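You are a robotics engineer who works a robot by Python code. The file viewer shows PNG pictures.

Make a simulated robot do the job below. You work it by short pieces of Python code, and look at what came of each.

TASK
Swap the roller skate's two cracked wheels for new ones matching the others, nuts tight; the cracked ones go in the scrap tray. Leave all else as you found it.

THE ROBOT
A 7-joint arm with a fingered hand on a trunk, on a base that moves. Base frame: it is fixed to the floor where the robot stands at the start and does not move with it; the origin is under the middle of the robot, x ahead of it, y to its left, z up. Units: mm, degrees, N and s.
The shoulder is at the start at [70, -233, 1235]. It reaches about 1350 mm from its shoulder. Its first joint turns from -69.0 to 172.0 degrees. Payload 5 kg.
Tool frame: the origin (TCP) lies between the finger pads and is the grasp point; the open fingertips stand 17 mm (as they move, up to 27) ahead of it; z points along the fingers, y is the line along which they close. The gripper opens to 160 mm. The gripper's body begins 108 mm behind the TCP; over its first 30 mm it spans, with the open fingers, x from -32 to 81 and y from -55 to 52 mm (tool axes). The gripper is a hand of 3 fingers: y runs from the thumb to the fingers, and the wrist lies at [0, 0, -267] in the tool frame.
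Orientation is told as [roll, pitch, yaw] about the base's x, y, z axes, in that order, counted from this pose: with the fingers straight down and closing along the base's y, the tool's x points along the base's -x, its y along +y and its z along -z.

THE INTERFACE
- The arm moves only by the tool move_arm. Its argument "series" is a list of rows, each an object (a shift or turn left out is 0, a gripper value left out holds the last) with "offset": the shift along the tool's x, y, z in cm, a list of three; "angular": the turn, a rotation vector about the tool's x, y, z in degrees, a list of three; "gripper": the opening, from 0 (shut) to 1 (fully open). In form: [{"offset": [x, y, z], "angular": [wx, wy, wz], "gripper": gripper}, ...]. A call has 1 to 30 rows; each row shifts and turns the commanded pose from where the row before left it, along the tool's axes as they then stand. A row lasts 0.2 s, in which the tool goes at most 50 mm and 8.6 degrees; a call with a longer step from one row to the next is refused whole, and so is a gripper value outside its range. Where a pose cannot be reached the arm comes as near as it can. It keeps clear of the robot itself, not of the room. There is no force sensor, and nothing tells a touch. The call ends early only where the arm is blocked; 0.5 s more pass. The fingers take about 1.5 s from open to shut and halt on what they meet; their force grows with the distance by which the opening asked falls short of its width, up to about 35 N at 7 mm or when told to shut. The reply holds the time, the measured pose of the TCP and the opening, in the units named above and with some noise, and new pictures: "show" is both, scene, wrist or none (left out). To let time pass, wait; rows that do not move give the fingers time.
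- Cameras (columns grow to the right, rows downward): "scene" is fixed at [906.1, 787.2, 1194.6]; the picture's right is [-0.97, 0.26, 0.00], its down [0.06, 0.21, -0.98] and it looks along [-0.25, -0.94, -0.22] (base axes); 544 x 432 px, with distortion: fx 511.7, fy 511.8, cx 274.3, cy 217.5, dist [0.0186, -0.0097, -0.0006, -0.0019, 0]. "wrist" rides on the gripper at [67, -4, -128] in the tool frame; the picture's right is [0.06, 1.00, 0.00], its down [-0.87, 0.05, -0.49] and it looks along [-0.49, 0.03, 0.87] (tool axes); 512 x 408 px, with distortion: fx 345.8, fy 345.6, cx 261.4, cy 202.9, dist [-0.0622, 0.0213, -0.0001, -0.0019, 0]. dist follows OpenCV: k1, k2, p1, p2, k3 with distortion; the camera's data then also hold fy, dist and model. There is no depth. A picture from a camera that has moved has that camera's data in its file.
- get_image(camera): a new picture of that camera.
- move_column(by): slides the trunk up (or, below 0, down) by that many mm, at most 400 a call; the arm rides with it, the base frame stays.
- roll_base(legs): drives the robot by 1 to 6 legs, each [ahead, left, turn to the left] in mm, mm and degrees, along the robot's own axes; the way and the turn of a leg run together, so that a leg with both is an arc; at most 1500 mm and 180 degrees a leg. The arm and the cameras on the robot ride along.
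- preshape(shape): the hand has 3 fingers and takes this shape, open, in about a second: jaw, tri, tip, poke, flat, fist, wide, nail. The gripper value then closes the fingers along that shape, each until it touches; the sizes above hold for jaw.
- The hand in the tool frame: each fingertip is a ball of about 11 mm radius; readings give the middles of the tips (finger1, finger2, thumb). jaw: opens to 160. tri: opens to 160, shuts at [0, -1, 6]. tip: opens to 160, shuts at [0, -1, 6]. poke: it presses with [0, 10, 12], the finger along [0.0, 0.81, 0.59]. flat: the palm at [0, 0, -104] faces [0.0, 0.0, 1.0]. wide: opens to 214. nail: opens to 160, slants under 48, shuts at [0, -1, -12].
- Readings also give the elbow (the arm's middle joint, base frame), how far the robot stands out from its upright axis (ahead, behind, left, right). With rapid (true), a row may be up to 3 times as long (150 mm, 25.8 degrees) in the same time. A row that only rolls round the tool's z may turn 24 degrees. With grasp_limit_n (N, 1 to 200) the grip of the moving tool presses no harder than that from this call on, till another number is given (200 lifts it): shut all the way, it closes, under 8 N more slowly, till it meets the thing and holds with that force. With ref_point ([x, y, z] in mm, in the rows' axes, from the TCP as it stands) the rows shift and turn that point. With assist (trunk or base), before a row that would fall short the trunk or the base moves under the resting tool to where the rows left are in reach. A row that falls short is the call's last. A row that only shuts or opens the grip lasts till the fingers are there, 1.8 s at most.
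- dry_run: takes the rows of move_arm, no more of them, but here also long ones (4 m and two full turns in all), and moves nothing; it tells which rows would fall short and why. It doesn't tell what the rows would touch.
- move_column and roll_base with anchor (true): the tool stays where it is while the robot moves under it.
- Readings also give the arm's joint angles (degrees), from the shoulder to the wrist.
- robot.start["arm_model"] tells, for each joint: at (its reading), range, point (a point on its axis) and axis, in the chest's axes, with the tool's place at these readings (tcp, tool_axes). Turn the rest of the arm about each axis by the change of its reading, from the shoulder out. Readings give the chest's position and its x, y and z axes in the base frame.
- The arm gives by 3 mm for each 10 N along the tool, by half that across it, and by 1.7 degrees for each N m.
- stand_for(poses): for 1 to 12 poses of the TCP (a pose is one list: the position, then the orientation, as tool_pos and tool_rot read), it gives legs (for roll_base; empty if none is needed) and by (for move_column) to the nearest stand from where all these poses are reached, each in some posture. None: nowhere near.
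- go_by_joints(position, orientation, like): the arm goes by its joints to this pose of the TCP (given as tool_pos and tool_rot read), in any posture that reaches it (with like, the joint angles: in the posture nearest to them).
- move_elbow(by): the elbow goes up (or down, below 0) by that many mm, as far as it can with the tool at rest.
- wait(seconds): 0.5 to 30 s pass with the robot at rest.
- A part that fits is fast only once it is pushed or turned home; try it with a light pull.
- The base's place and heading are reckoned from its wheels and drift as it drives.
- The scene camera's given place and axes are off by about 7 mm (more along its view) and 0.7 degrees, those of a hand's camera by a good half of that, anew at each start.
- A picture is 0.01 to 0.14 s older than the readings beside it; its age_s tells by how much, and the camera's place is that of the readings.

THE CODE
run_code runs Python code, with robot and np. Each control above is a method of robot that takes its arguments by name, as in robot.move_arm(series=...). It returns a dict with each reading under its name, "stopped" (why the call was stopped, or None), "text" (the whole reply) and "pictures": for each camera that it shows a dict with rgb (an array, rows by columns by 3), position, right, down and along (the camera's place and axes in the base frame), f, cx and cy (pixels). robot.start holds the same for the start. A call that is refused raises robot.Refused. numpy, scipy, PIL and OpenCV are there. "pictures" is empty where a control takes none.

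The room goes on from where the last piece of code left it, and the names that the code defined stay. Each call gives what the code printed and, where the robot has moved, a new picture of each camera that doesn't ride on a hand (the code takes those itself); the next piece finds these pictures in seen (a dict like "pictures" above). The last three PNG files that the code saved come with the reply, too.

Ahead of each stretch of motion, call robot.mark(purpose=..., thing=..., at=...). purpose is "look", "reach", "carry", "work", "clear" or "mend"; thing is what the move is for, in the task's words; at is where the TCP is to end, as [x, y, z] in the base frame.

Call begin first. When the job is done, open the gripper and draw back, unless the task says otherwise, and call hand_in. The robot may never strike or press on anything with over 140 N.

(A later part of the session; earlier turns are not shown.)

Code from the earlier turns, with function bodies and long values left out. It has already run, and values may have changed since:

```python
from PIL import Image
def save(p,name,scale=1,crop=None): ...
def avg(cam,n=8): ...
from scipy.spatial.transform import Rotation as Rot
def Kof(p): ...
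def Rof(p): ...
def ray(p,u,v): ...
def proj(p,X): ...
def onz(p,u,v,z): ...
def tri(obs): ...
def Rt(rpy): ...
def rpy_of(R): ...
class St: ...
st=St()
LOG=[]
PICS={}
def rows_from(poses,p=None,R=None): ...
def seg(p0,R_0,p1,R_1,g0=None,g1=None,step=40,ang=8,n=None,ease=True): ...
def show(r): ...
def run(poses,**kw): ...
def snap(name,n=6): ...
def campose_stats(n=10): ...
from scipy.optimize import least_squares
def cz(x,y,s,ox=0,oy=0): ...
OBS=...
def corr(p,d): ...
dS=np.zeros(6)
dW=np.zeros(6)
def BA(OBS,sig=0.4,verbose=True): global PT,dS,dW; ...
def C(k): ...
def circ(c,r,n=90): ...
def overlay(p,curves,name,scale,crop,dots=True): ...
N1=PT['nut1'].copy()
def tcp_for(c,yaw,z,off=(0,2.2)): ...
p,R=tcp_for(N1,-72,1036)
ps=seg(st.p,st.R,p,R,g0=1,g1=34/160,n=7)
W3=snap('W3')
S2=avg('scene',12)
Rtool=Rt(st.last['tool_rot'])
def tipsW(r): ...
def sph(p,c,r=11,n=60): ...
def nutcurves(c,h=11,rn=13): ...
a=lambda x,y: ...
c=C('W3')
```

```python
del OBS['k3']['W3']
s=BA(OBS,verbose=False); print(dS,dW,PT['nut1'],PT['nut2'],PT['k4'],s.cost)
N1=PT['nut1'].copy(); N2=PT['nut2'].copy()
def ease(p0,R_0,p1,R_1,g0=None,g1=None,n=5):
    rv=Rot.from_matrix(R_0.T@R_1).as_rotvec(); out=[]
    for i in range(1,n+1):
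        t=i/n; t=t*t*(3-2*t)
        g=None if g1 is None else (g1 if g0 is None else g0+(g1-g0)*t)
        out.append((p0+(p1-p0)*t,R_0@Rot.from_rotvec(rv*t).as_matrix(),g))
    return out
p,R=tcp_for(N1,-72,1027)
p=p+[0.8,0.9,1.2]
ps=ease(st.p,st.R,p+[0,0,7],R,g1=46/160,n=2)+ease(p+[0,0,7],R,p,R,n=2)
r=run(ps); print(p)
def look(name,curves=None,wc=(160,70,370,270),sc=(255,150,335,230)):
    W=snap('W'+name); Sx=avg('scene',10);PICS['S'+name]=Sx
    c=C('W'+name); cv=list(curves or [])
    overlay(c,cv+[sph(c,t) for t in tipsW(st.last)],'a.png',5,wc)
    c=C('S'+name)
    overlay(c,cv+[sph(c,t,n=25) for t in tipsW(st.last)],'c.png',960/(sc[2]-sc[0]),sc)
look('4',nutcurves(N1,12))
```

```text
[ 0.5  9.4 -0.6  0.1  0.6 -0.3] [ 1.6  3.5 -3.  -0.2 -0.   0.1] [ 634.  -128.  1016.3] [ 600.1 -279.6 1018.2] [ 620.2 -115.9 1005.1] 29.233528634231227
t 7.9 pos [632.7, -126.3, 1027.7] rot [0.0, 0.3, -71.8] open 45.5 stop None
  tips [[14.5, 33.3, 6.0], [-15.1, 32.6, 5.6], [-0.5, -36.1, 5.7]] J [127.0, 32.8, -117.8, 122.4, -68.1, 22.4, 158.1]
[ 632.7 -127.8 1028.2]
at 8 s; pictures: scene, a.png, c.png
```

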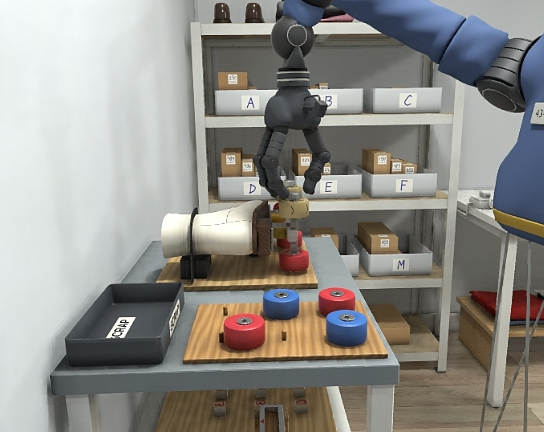

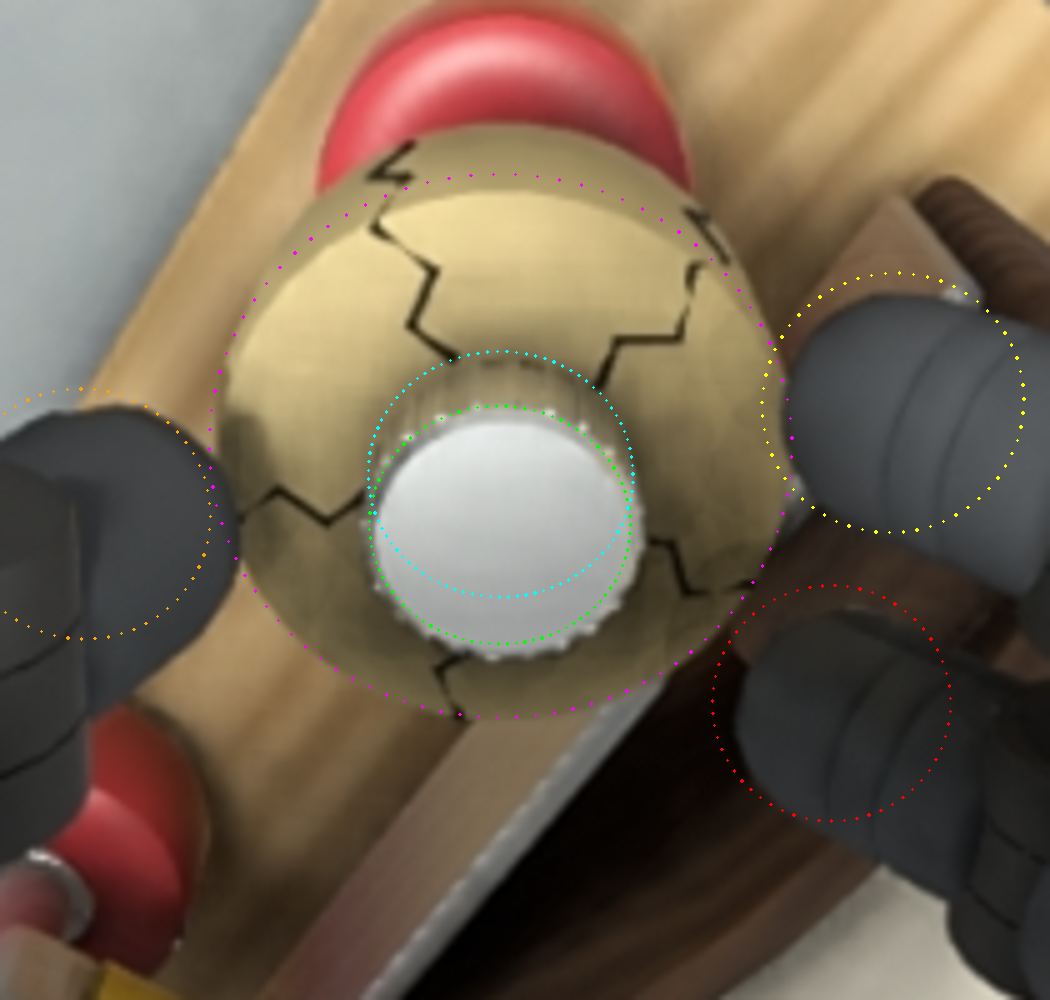

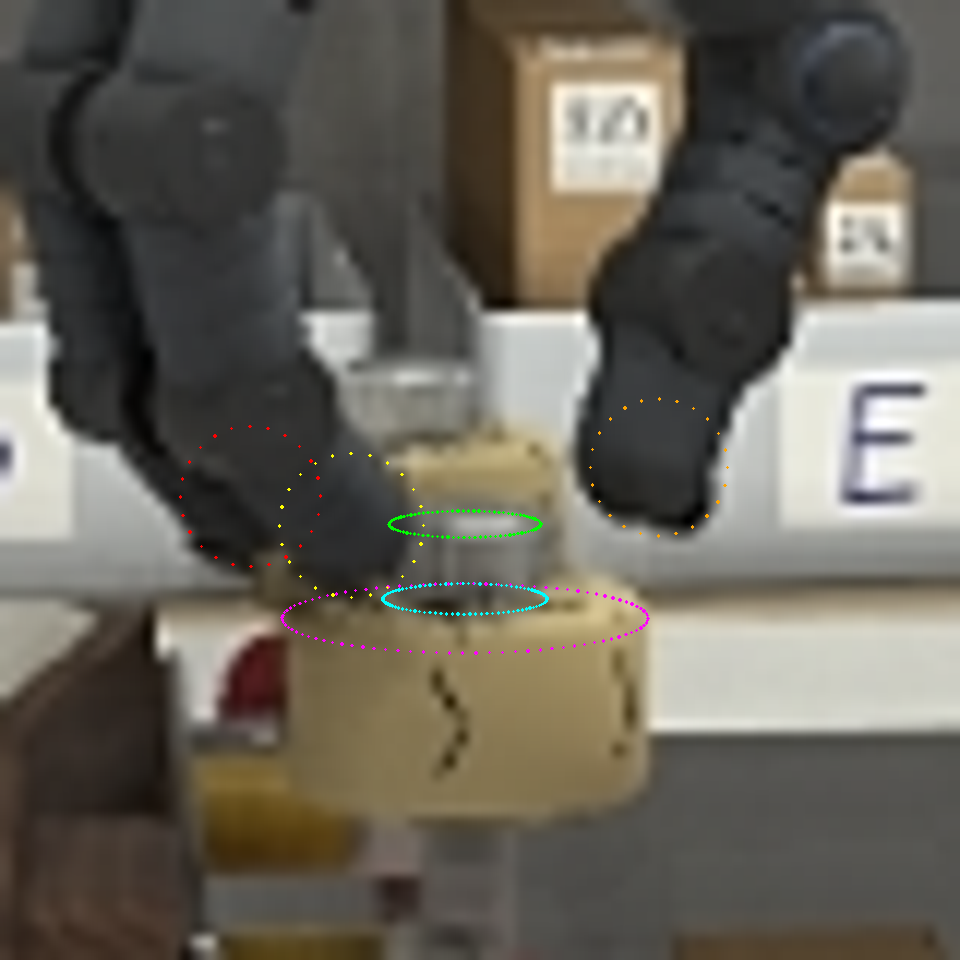

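```python
R=st.R
p=st.p+R@np.array([-1.0,-1.6,0]); p[2]=1020.8
ps=ease(st.p,R,p,R,g0=46/160,g1=30/160,n=4)
r=run(ps); print(p)
look('5',nutcurves(N1,12))
```

```text
t 9.2 pos [632.1, -128.9, 1022.0] rot [0.1, 0.5, -71.7] open 28.2 stop None
  tips [[15.1, 22.4, 4.7], [-13.9, 22.0, 4.9], [0.2, -23.9, 4.3]] J [126.5, 33.0, -117.9, 122.7, -68.0, 21.6, 158.2]
[ 631.5 -129.2 1020.8]
at 9 s; pictures: scene, a.png, c.png
```

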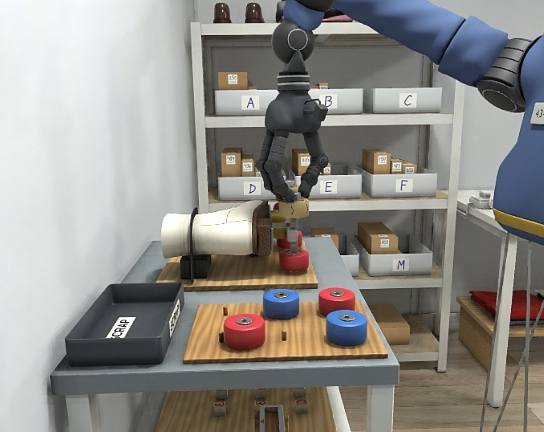

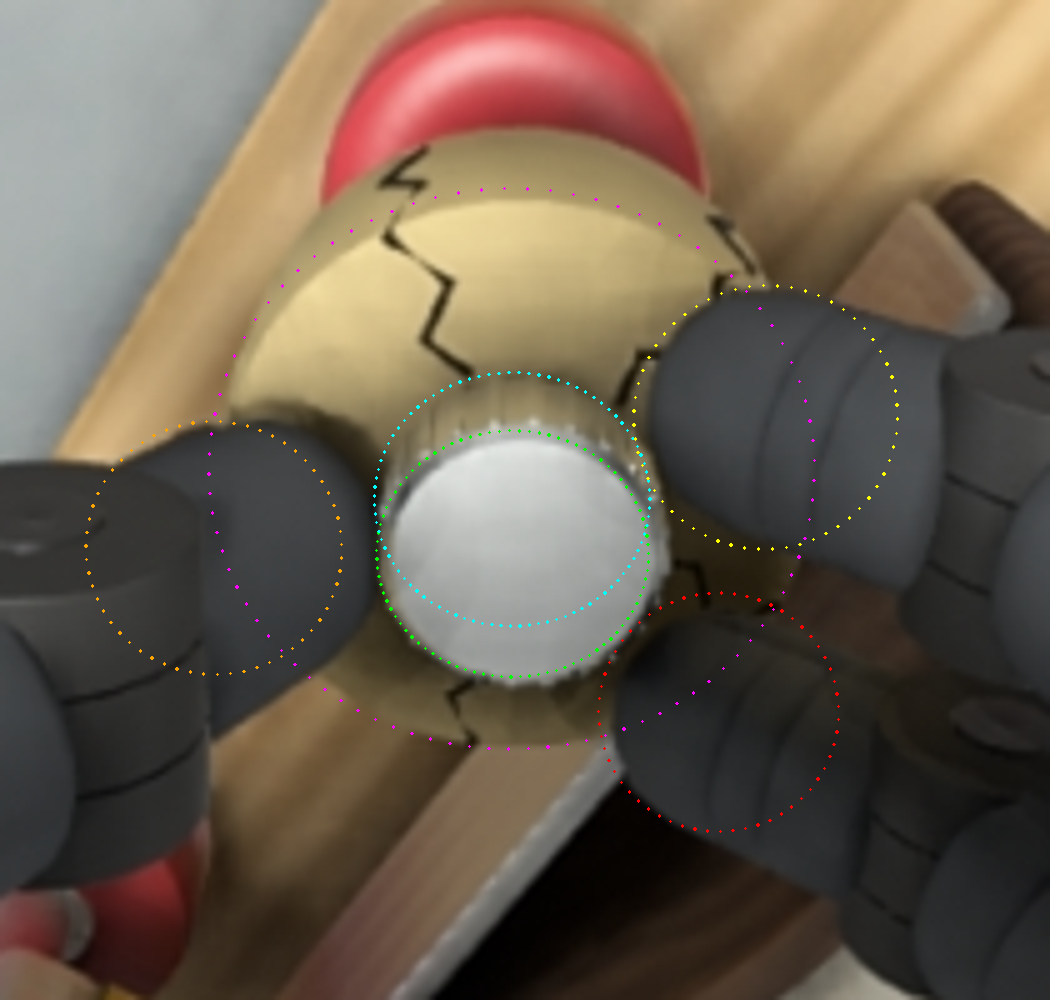

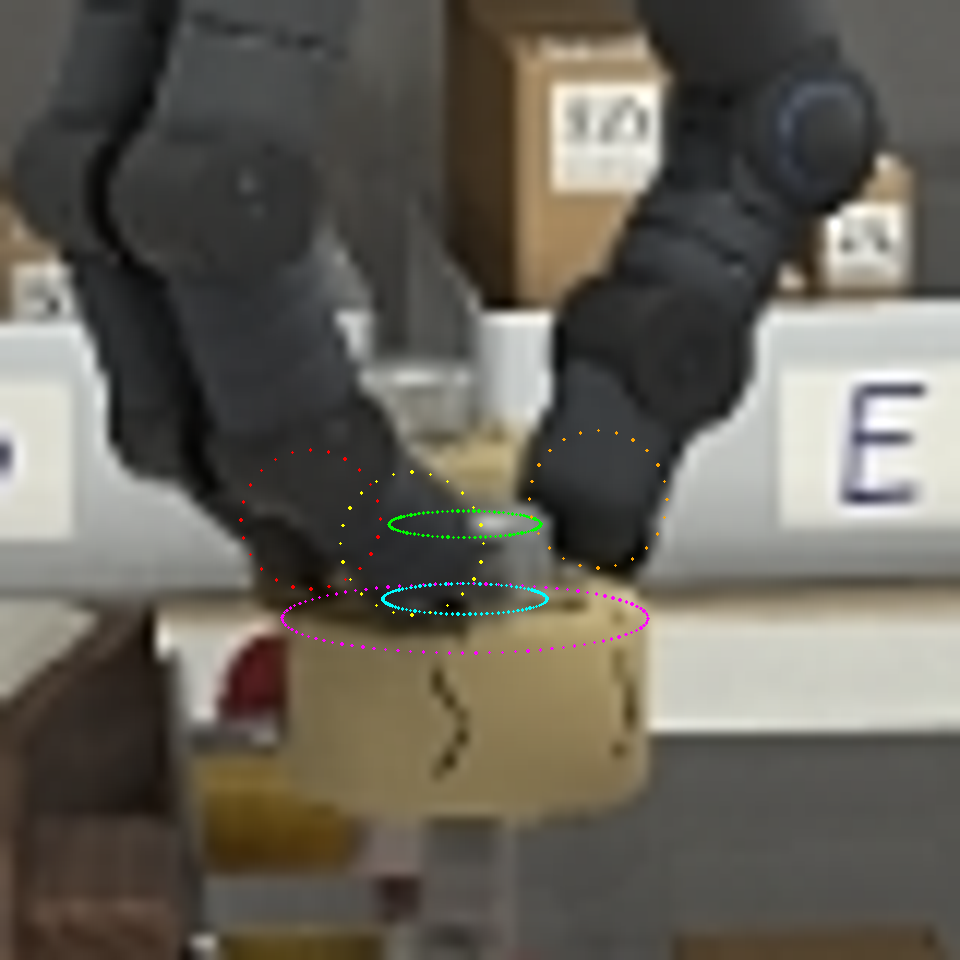

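```python
def camtool(p):
    Rc=Rof(p); Rct=np.array([[0.0623,0.998,-0.001],[-0.8689,0.0537,-0.4922],[-0.4912,0.0316,0.8705]])
    U,_,Vt=np.linalg.svd(Rct);Rct=U@Vt
    Rw=Rc.T@Rct
    return p['position']-Rw@np.array([66.2,-4.4,-128.3]),rpy_of(Rw)
for k in ['W0','W1','W2','W3','W4','W5']: print(k,*camtool(PICS[k]),PICS[k].get('tool_pos'),PICS[k].get('tool_rot'))
robot.mark(purpose='work',thing='unscrew the nut of the near cracked wheel',at=[632,-129,1021])
r=run([(st.p,st.R,0.0)])
look('6',nutcurves(N1,12))
print(*camtool(PICS['W6']))
```

```text
W0 [ 592.1  273.2 1200. ] [-0.1  0.1 -0. ] None None
W1 [ 607.6   39.8 1163. ] [ -0.    0.2 -19.9] [ 607.5   39.9 1163.4] [  0.1   0.2 -19.8]
W2 [ 635.5 -125.2 1083.7] [  0.   -0.  -54.7] [ 635.4 -123.8 1083.8] [ -0.1   0.1 -54.7]
W3 [ 631.  -134.2 1038.7] [ -0.1   0.5 -71.8] [ 630.8 -135.6 1037.6] [  0.    0.4 -71.8]
W4 [ 632.6 -126.3 1028.6] [ -0.2   0.3 -71.7] [ 632.7 -126.3 1027.7] [  0.    0.3 -71.8]
W5 [ 631.7 -127.2 1021.5] [  0.    0.5 -71.8] [ 632.1 -128.9 1022. ] [  0.1   0.5 -71.7]
t 9.9 pos [630.5, -128.6, 1023.4] rot [0.2, 0.5, -71.6] open 15.9 stop None
  tips [[15.1, 17.4, 7.1], [-14.8, 17.2, 6.8], [0.4, -23.7, 6.8]] J [126.5, 33.0, -117.9, 122.7, -68.0, 21.6, 158.2]
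[ 632.1 -126.8 1022.4] [  0.1   0.4 -71.8]
at 10 s; pictures: scene, a.png, c.png
```

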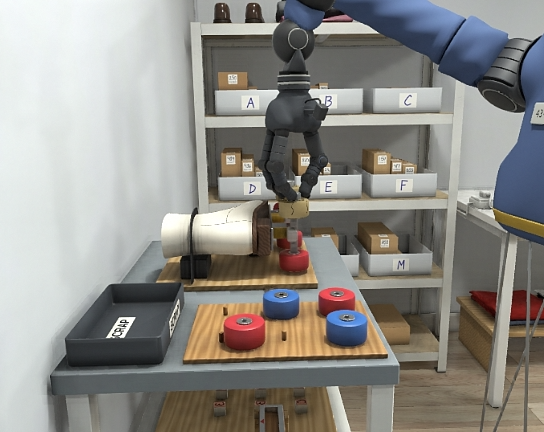

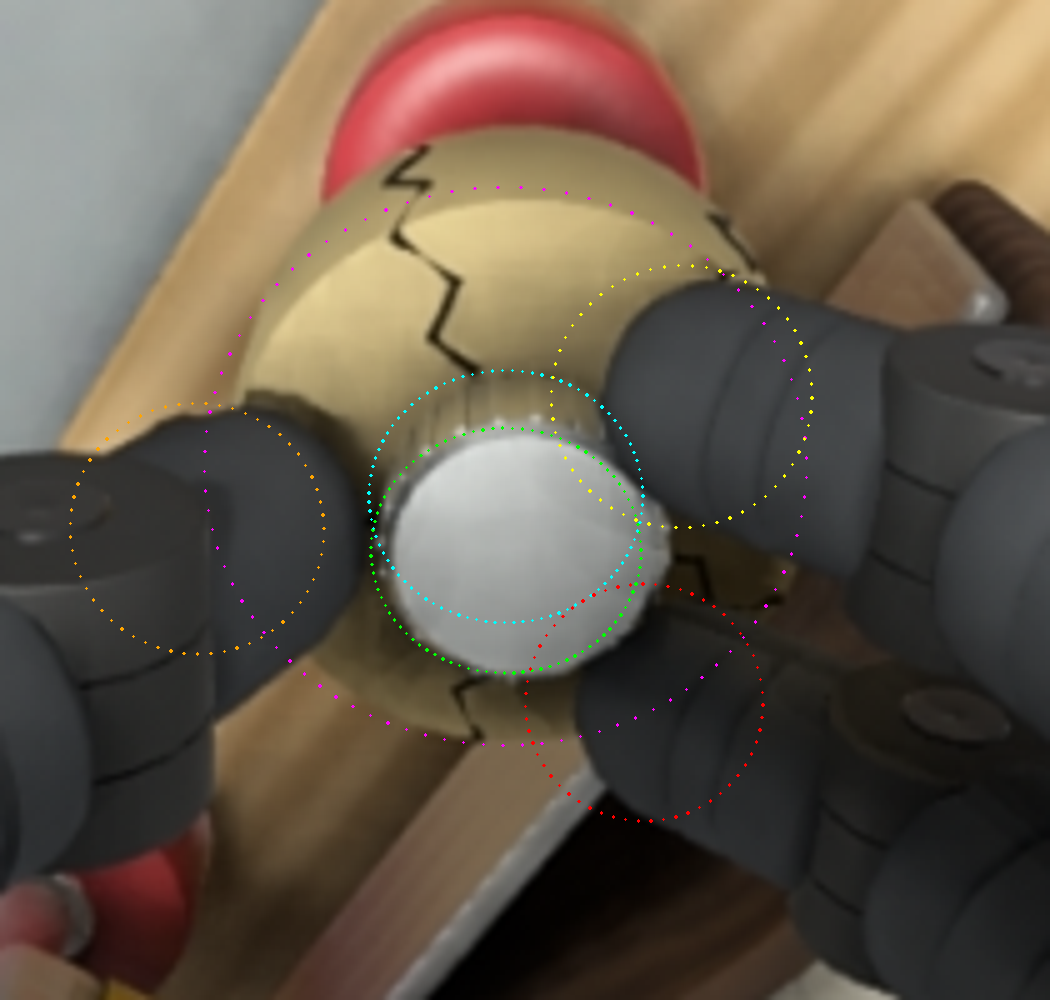

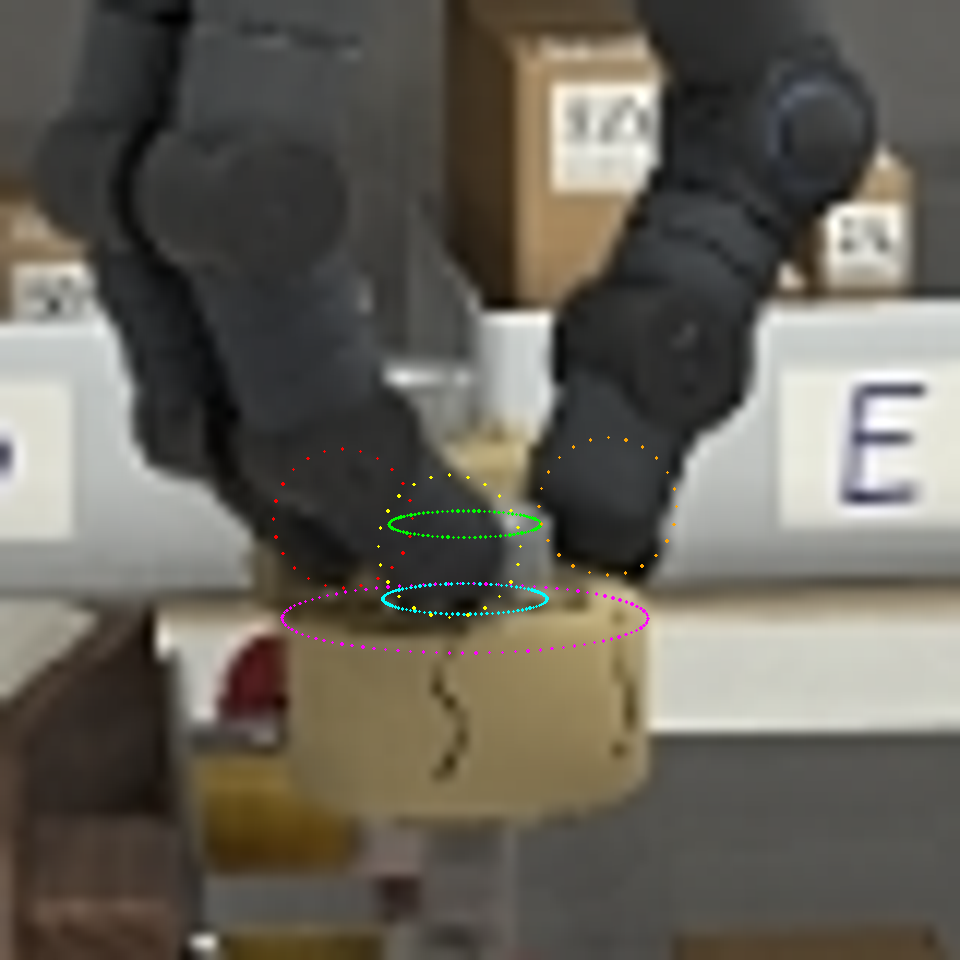

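```python
def roll(deg,g=None,per=22.0):
    # deg>0: anticlockwise seen from above
    n=int(np.ceil(abs(deg)/per)); rows=[{'angular':[0,0,-deg/n]} for _ in range(n)]
    if g is not None:
        for q in rows:q['gripper']=g
    r=robot.move_arm(series=rows); st.last=r; LOG.append(r)
    if r['stopped']: print('STOPPED',r['text'])
    st.R=st.R@Rot.from_rotvec([0,0,-deg],degrees=True).as_matrix(); show(r); return r
r=roll(82)
look('7',nutcurves(N1,12))
print(*camtool(PICS['W7']))
def side(keys,crop,scale,name):
    ims=[Image.fromarray(PICS[k]['rgb']).crop(crop) for k in keys]
    w,h=int(ims[0].width*scale),int(ims[0].height*scale)
    o=Image.new('RGB',(w*len(ims),h))
    for i,im in enumerate(ims): o.paste(im.resize((w,h),Image.BICUBIC),(i*w,0))
    o.save(name)
side(['W6','W7'],(220,130,310,220),8,'b.png')
```

```text
t 11.2 pos [635.4, -131.4, 1021.2] rot [-0.4, -0.1, 9.9] open 14.7 stop None
  tips [[15.5, 18.3, 6.2], [-15.4, -2.9, -1.6], [0.3, -22.3, 5.4]] J [130.2, 31.0, -122.9, 122.7, -63.8, 22.7, 77.0]
[ 634.9 -131.2 1020.7] [-0.3  0.1 10. ]
at 11 s; pictures: scene, a.png, c.png, b.png
```

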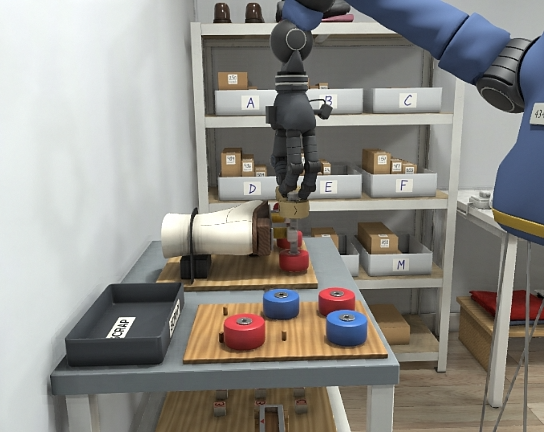

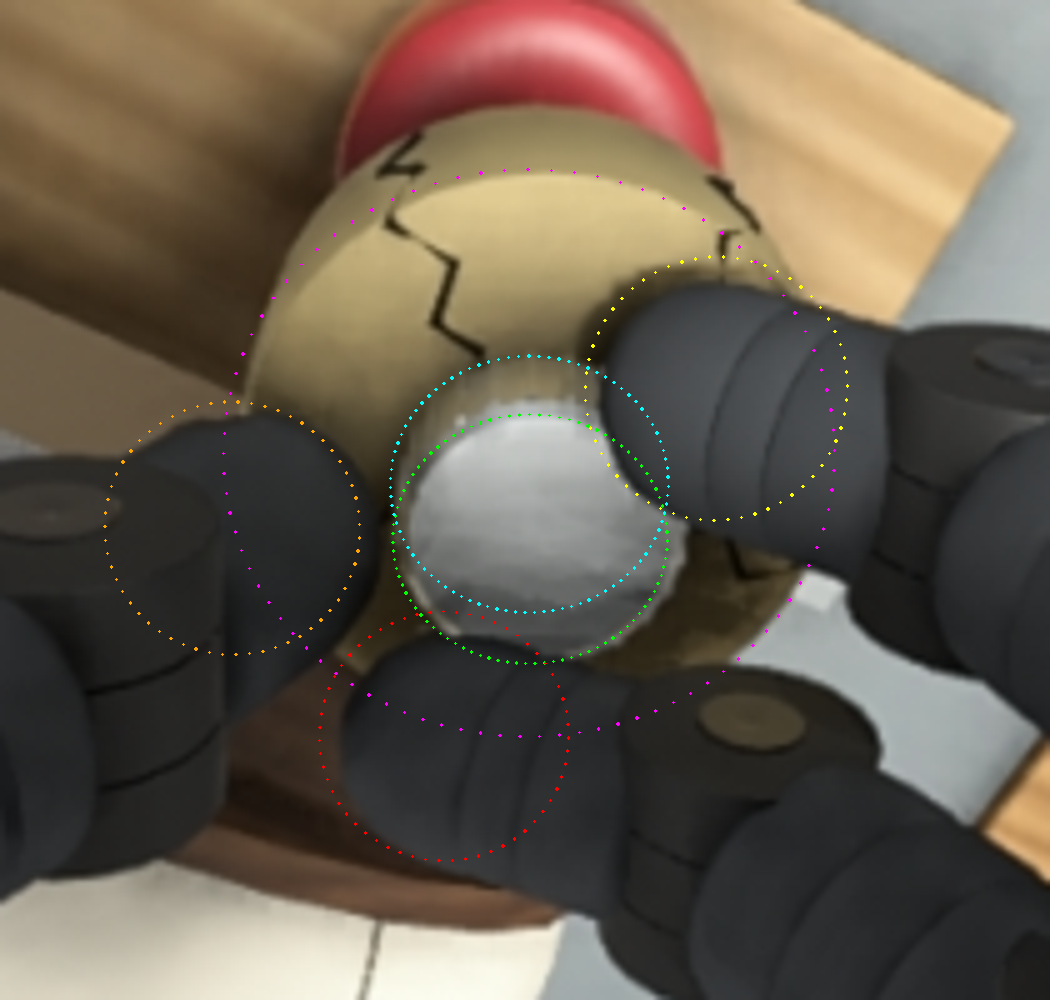

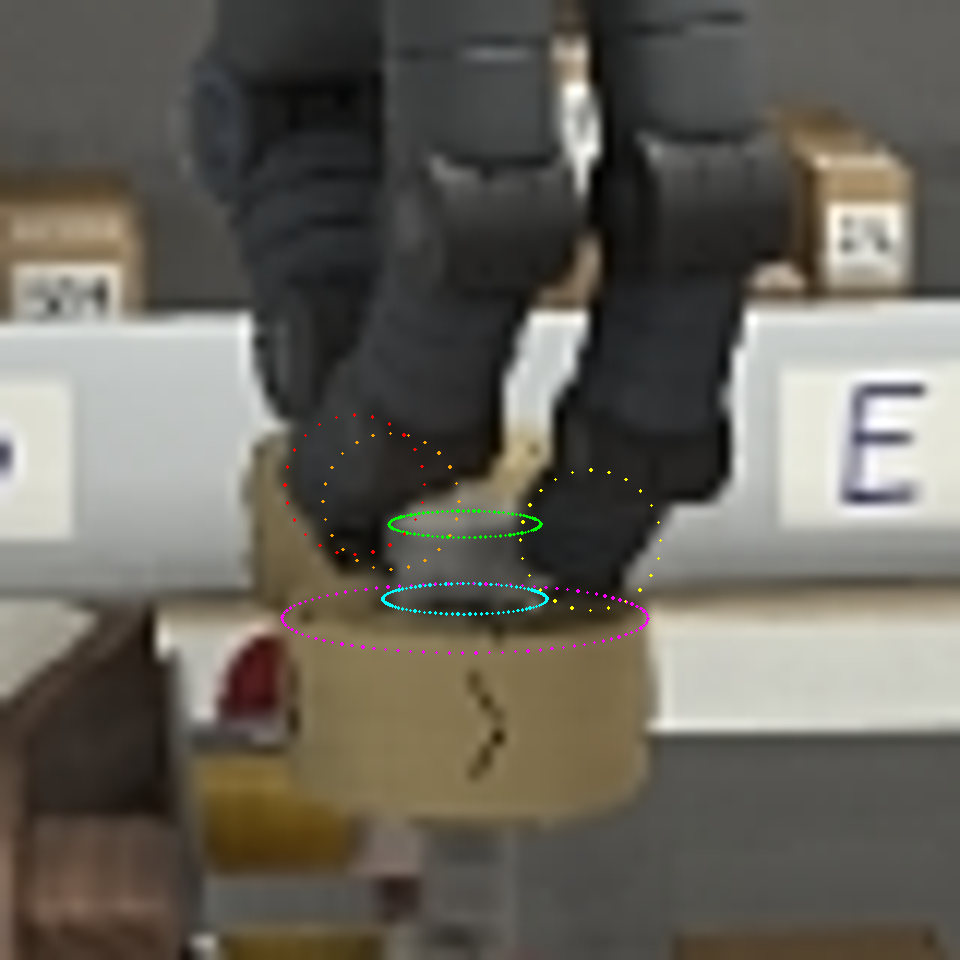

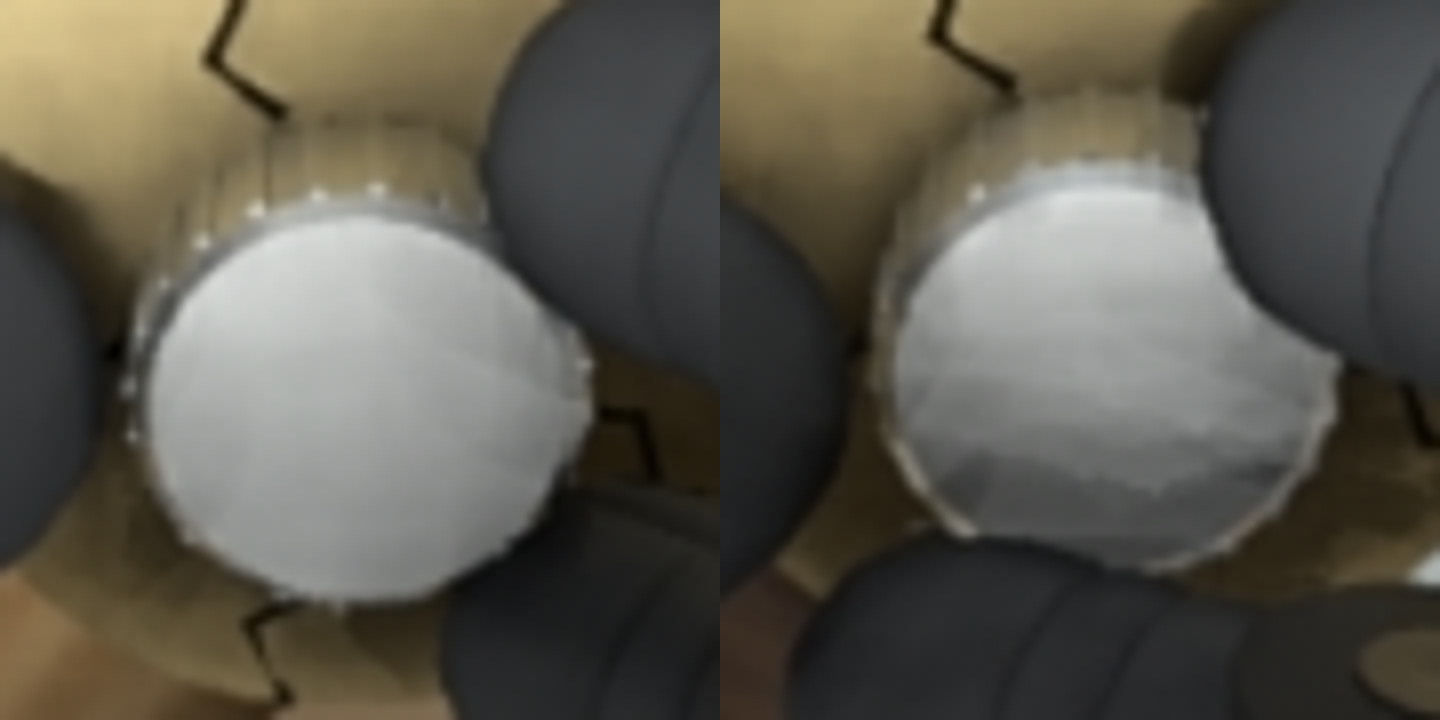

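```python
robot.mark(purpose='mend',thing='grip on the near nut',at=[632,-129,1021])
r=run([(st.p,st.R,34/160)])
# camera in the tool frame, averaged over all pictures
def cam_in_tool():
    ks=[k for k in PICS if k[0]=='W' and 'tool_pos' in PICS[k]]
    P=[];Q=[]
    for k in ks:
        p=PICS[k];R=Rt(p['tool_rot']);P.append(R.T@(p['position']-p['tool_pos']));Q.append(Rof(p)@R)
    U,_,Vt=np.linalg.svd(np.mean(Q,0)); return np.mean(P,0),U@Vt,np.std(P,0)
def CT(k):
    P,Q,_=cam_in_tool(); p=dict(PICS[k]); p['position']=P; p['right'],p['down'],p['along']=Q
    return corr(p,dW)
look('8',nutcurves(N1,12))
print(cam_in_tool()); print(*camtool(PICS['W8']))
def tipcurves(k):
    c=CT(k); t=np.array(PICS[k]['tips']); return [sph(c,t[0],10),sph(c,t[1],10),sph(c,t[2],12)]
overlay(CT('W8'),tipcurves('W8'),'b.png',5,(160,70,370,270))
```

```text
t 12.7 pos [629.3, -128.7, 1020.8] rot [0.0, 0.1, 10.2] open 38.2 stop None
  tips [[15.1, 29.5, 7.1], [-15.0, 38.3, 8.1], [-0.5, -28.5, 5.0]] J [130.0, 31.2, -122.9, 122.9, -63.5, 22.7, 77.2]
(array([  66.5,   -4. , -128.1]), array([[ 0.1,  1. , -0. ],
       [-0.9,  0.1, -0.5],
       [-0.5,  0. ,  0.9]]), array([1. , 0.9, 0.8]))
[ 629.9 -128.4 1019.9] [-0.   0.1 10.2]
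at 13 s; pictures: scene, a.png, c.png, b.png
```

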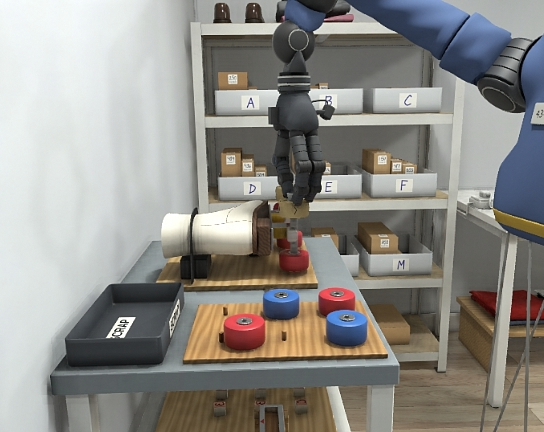

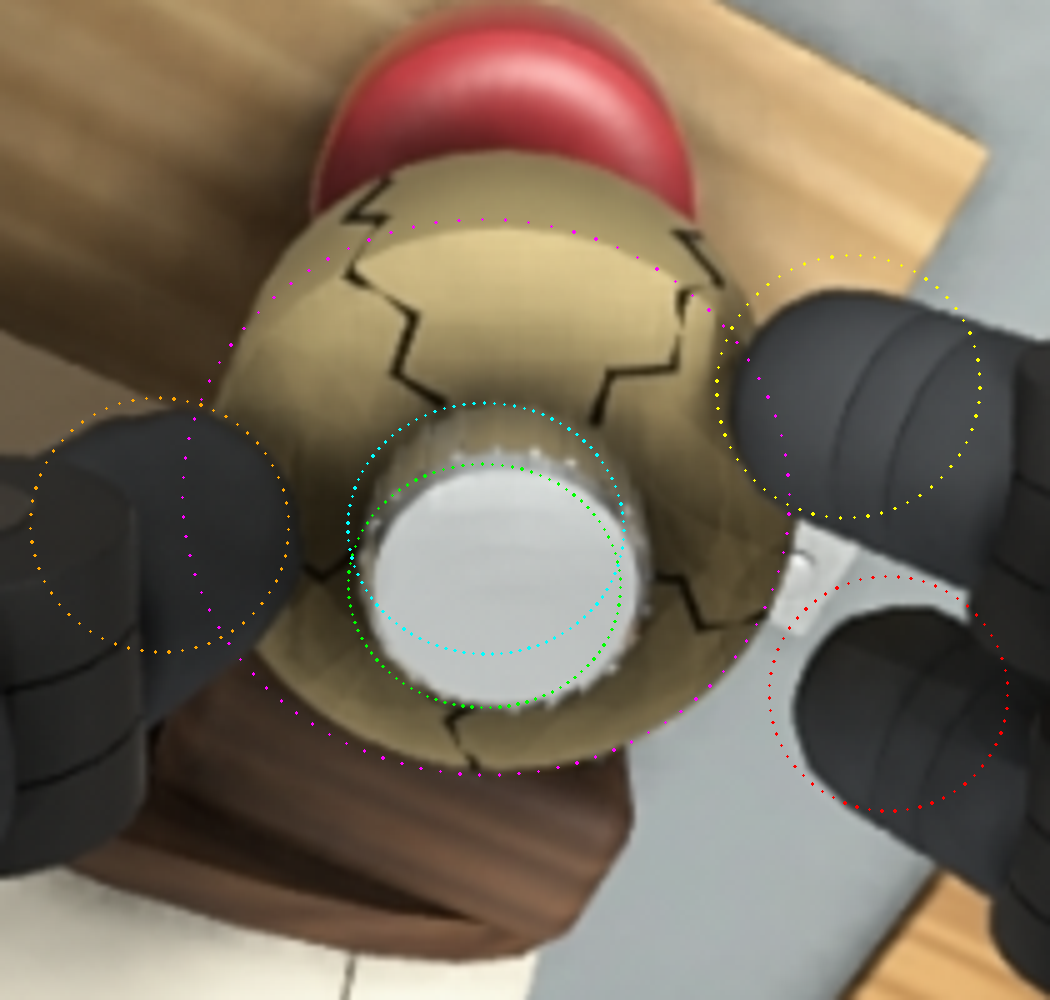

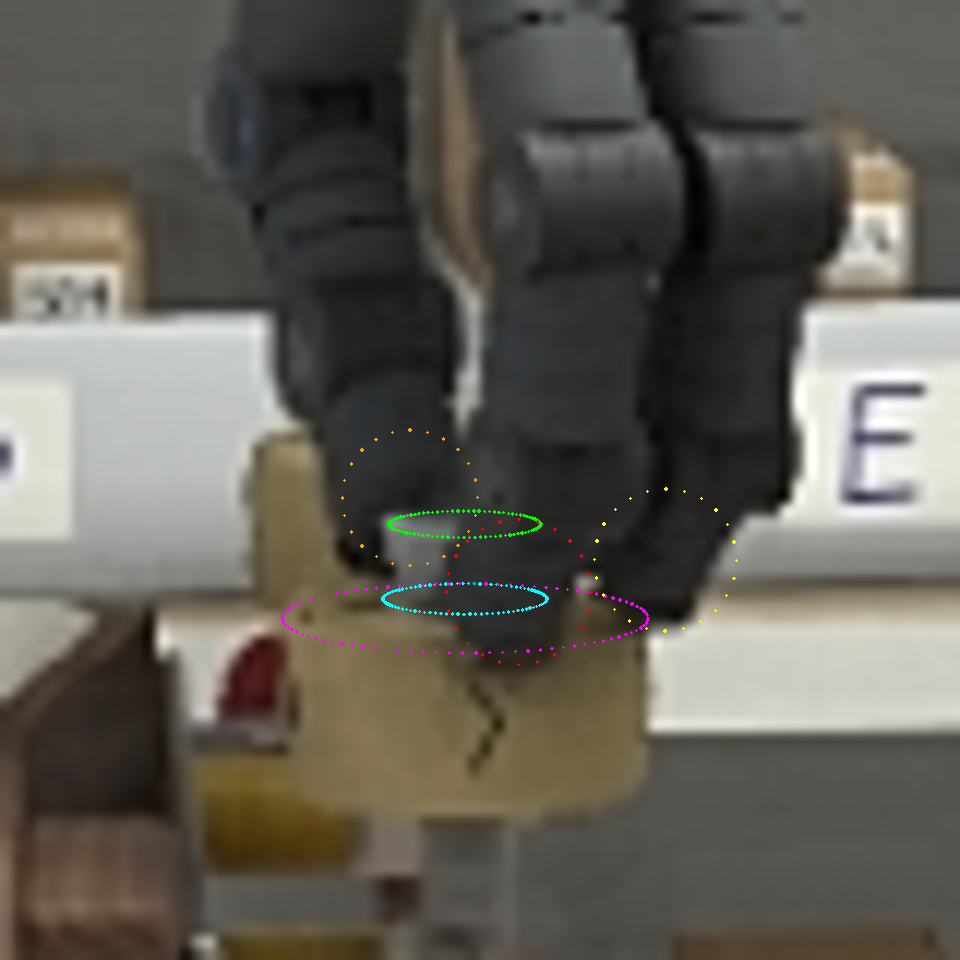

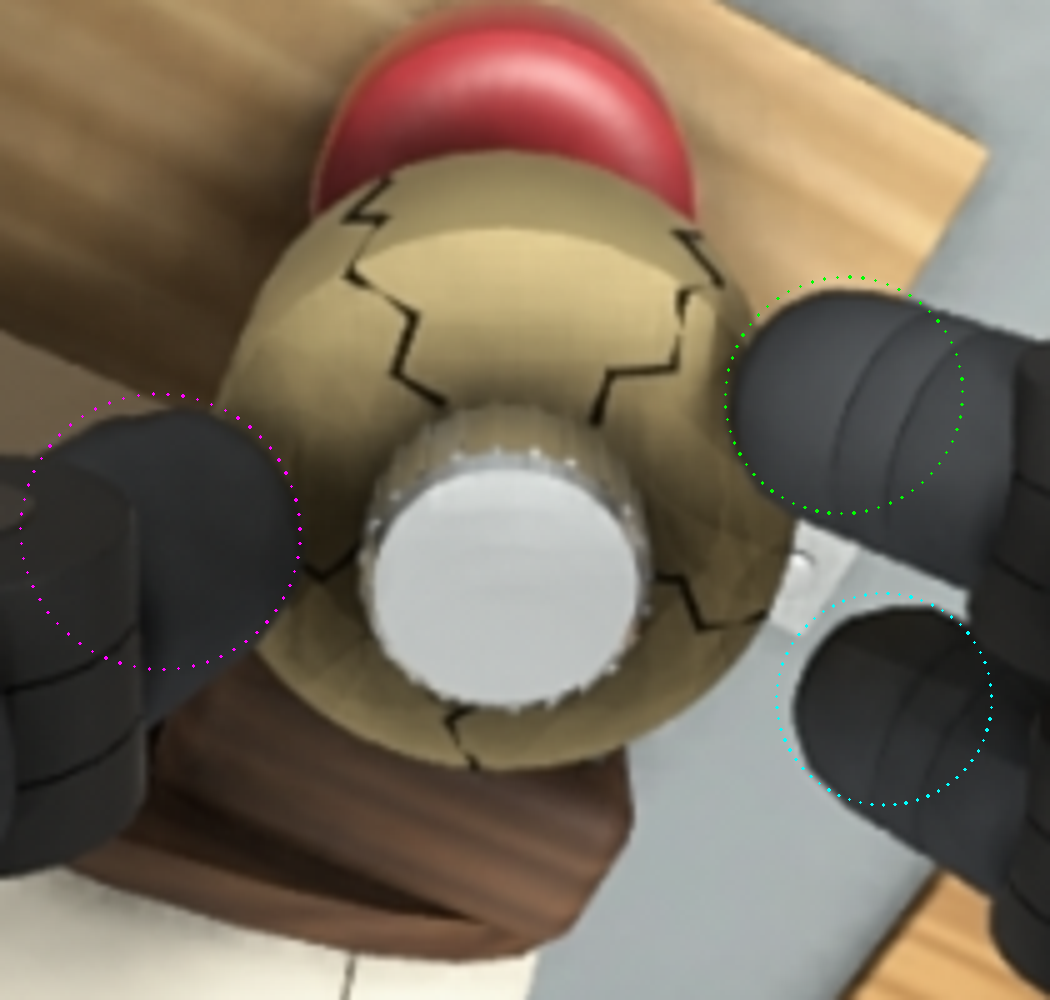

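```python
from scipy.ndimage import map_coordinates
def fit_face(k,guess,r=12.0,fixz=None,angs=None,win=1.0,cam=None,sign=-1,verbose=True):
    # fit a flat circle (in the camera dict's frame) to the strongest bright->dark radial edge
    c=CT(k) if cam is None else cam
    g=PICS[k]['rgb'].astype(float).mean(2); X=np.array(guess,float)
    angs=np.radians(np.arange(0,360,6)) if angs is None else np.radians(angs)
    for it in range(3):
        pts=[]
        for a in angs:
            rr=np.linspace(r-win,r+win,41); P=X+np.outer(rr,[np.cos(a),np.sin(a),0]); uv=proj(c,P)
            v=map_coordinates(g,[uv[:,1],uv[:,0]],order=3); d=sign*np.gradient(v); i=np.argmax(d)
            if 0<i<40 and d[i]>0.5: pts.append(uv[i])
        def res(x):
            z=x[2] if fixz is None else fixz
            return [np.linalg.norm(onz(c,u,v,z)[:2]-x[:2])-r for u,v in pts]
        s=least_squares(res,X,loss='soft_l1',f_scale=.15); X=s.x.copy()
        if fixz is not None: X[2]=fixz
    if verbose: print(k,X.round(2).tolist(),len(pts),np.std(s.fun).round(2))
    return X
for k,(u,v) in {'W4':(507,537),'W5':(522,558),'W6':(525,555),'W7':(543,535),'W8':(507,587)}.items():
    z={'W4':13.5,'W5':7.3,'W6':8,'W7':6.5,'W8':6}[k]
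    X=onz(CT(k),*cz(u,v,5,160,70),z); print(k,X,PICS[k]['tips'])
    PICS[k]['nutT']=X
def nutT(X,h=12): 
    X=np.array(X);return [circ(X,12),circ(X+[0,0,1],13),circ(X+[0,0,h],13)]
for k,n in zip(['W5','W6','W7'],'abc'):
    overlay(CT(k),tipcurves(k)+nutT(PICS[k]['nutT']),n+'.png',7,(185,115,335,245))
```

```text
W4 [-3.   1.9 13.5] [[14.5, 33.3, 6.0], [-15.1, 32.6, 5.6], [-0.5, -36.1, 5.7]]
W5 [-2.1  3.2  7.3] [[15.1, 22.4, 4.7], [-13.9, 22.0, 4.9], [0.2, -23.9, 4.3]]
W6 [-2.1  3.4  8. ] [[15.1, 17.4, 7.1], [-14.8, 17.2, 6.8], [0.4, -23.7, 6.8]]
W7 [0.7 4.8 6.5] [[15.5, 18.3, 6.2], [-15.4, -2.9, -1.6], [0.3, -22.3, 5.4]]
W8 [-4.4  2.   6. ] [[15.1, 29.5, 7.1], [-15.0, 38.3, 8.1], [-0.5, -28.5, 5.0]]
at 13 s; pictures: a.png, b.png, c.png
```

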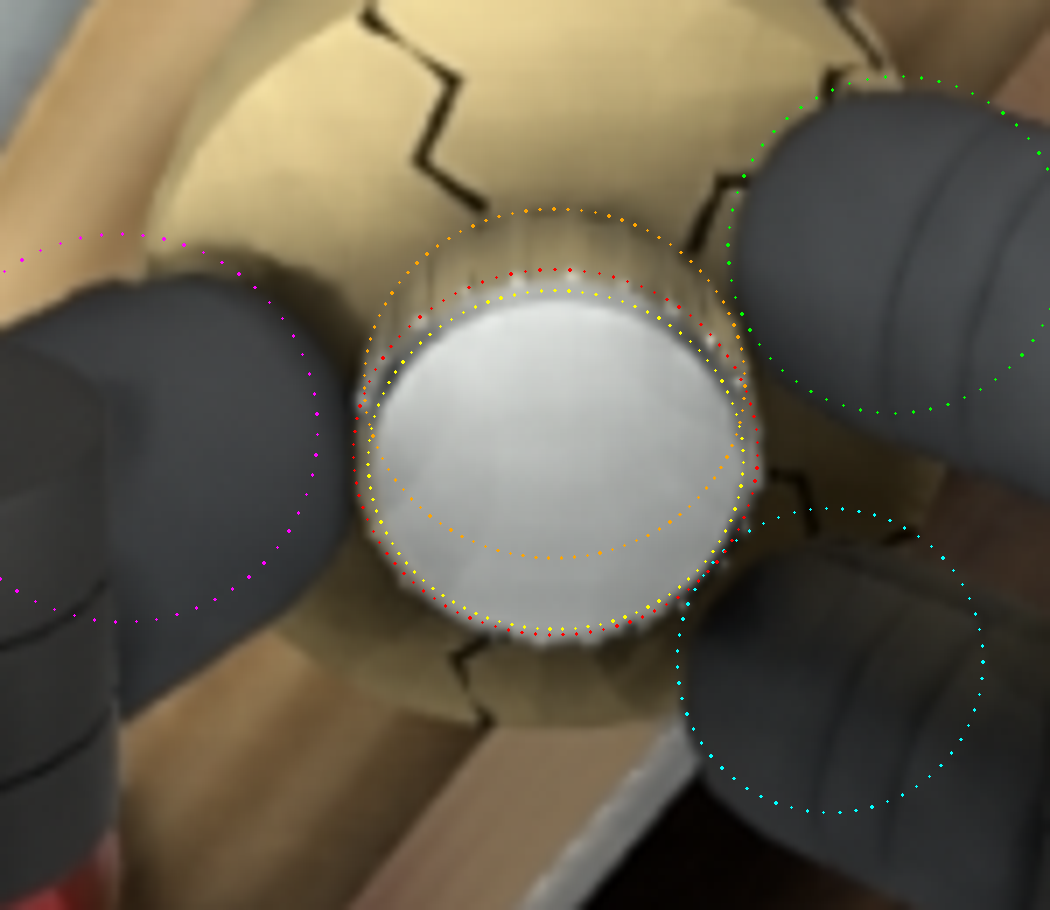

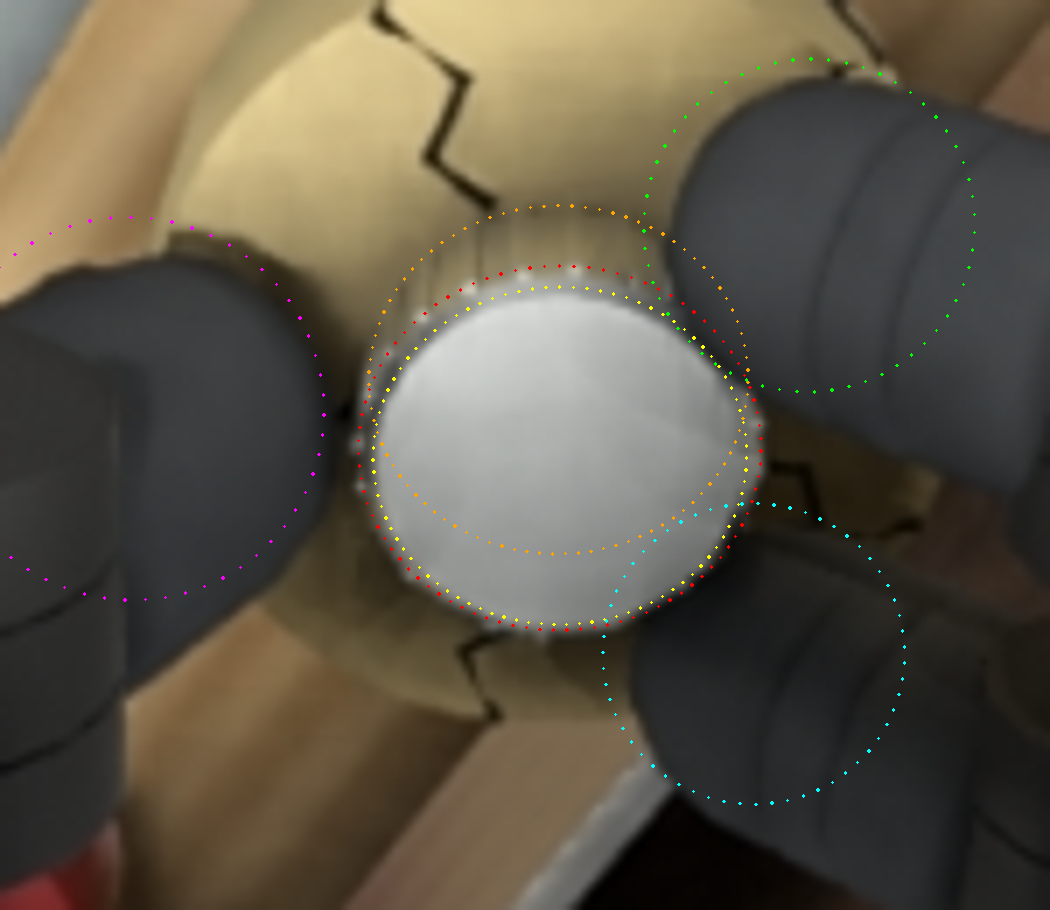

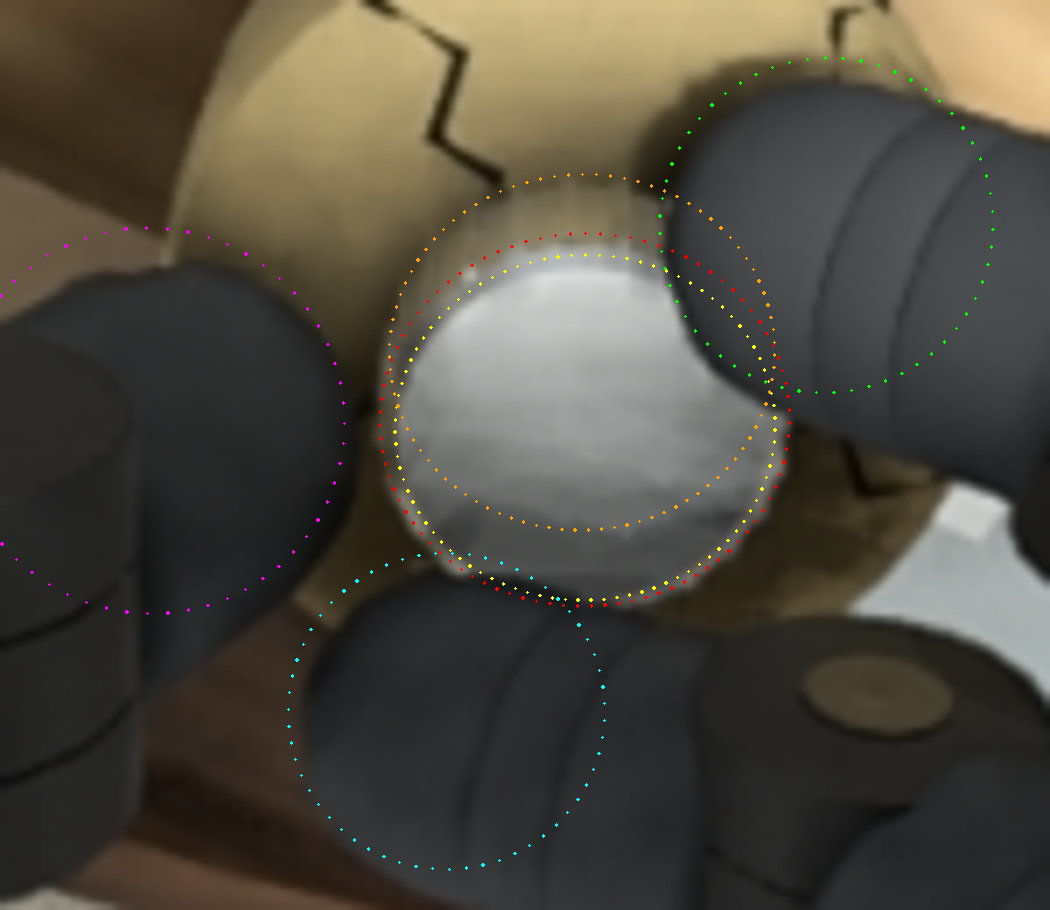

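```python
p=st.p+st.R@np.array([-2.3,1.6,0]); p[2]=1024.0
ps=ease(st.p,st.R,p,st.R,n=2)+[(p,st.R,g/160) for g in (28,22,0)]
r=run(ps); print(p)
OFF=np.array([1.1,-0.7,0])
def look2(name,z=6.5,h=12,face=True):
    W=snap('W'+name); Sx=avg('scene',10);PICS['S'+name]=Sx
    k='W'+name; print('camtool',*camtool(W))
    cv=tipcurves(k)
    overlay(CT(k),cv,'a.png',7,(185,115,335,245))
    save(Sx,'c.png',12,(255,160,335,230))
look2('9')
```

```text
t 15.7 pos [632.6, -126.0, 1027.8] rot [0.0, 0.1, 10.1] open 11.5 stop None
  tips [[15.7, 9.6, 3.9], [-15.3, 9.5, 3.9], [0.3, -12.0, 0.4]] J [130.3, 30.9, -122.5, 122.4, -63.8, 23.5, 77.0]
[ 633.5 -127.2 1024. ]
camtool [ 632.7 -125.2 1028.7] [-0.   0.1 10.1]
at 16 s; pictures: scene, a.png, c.png
```

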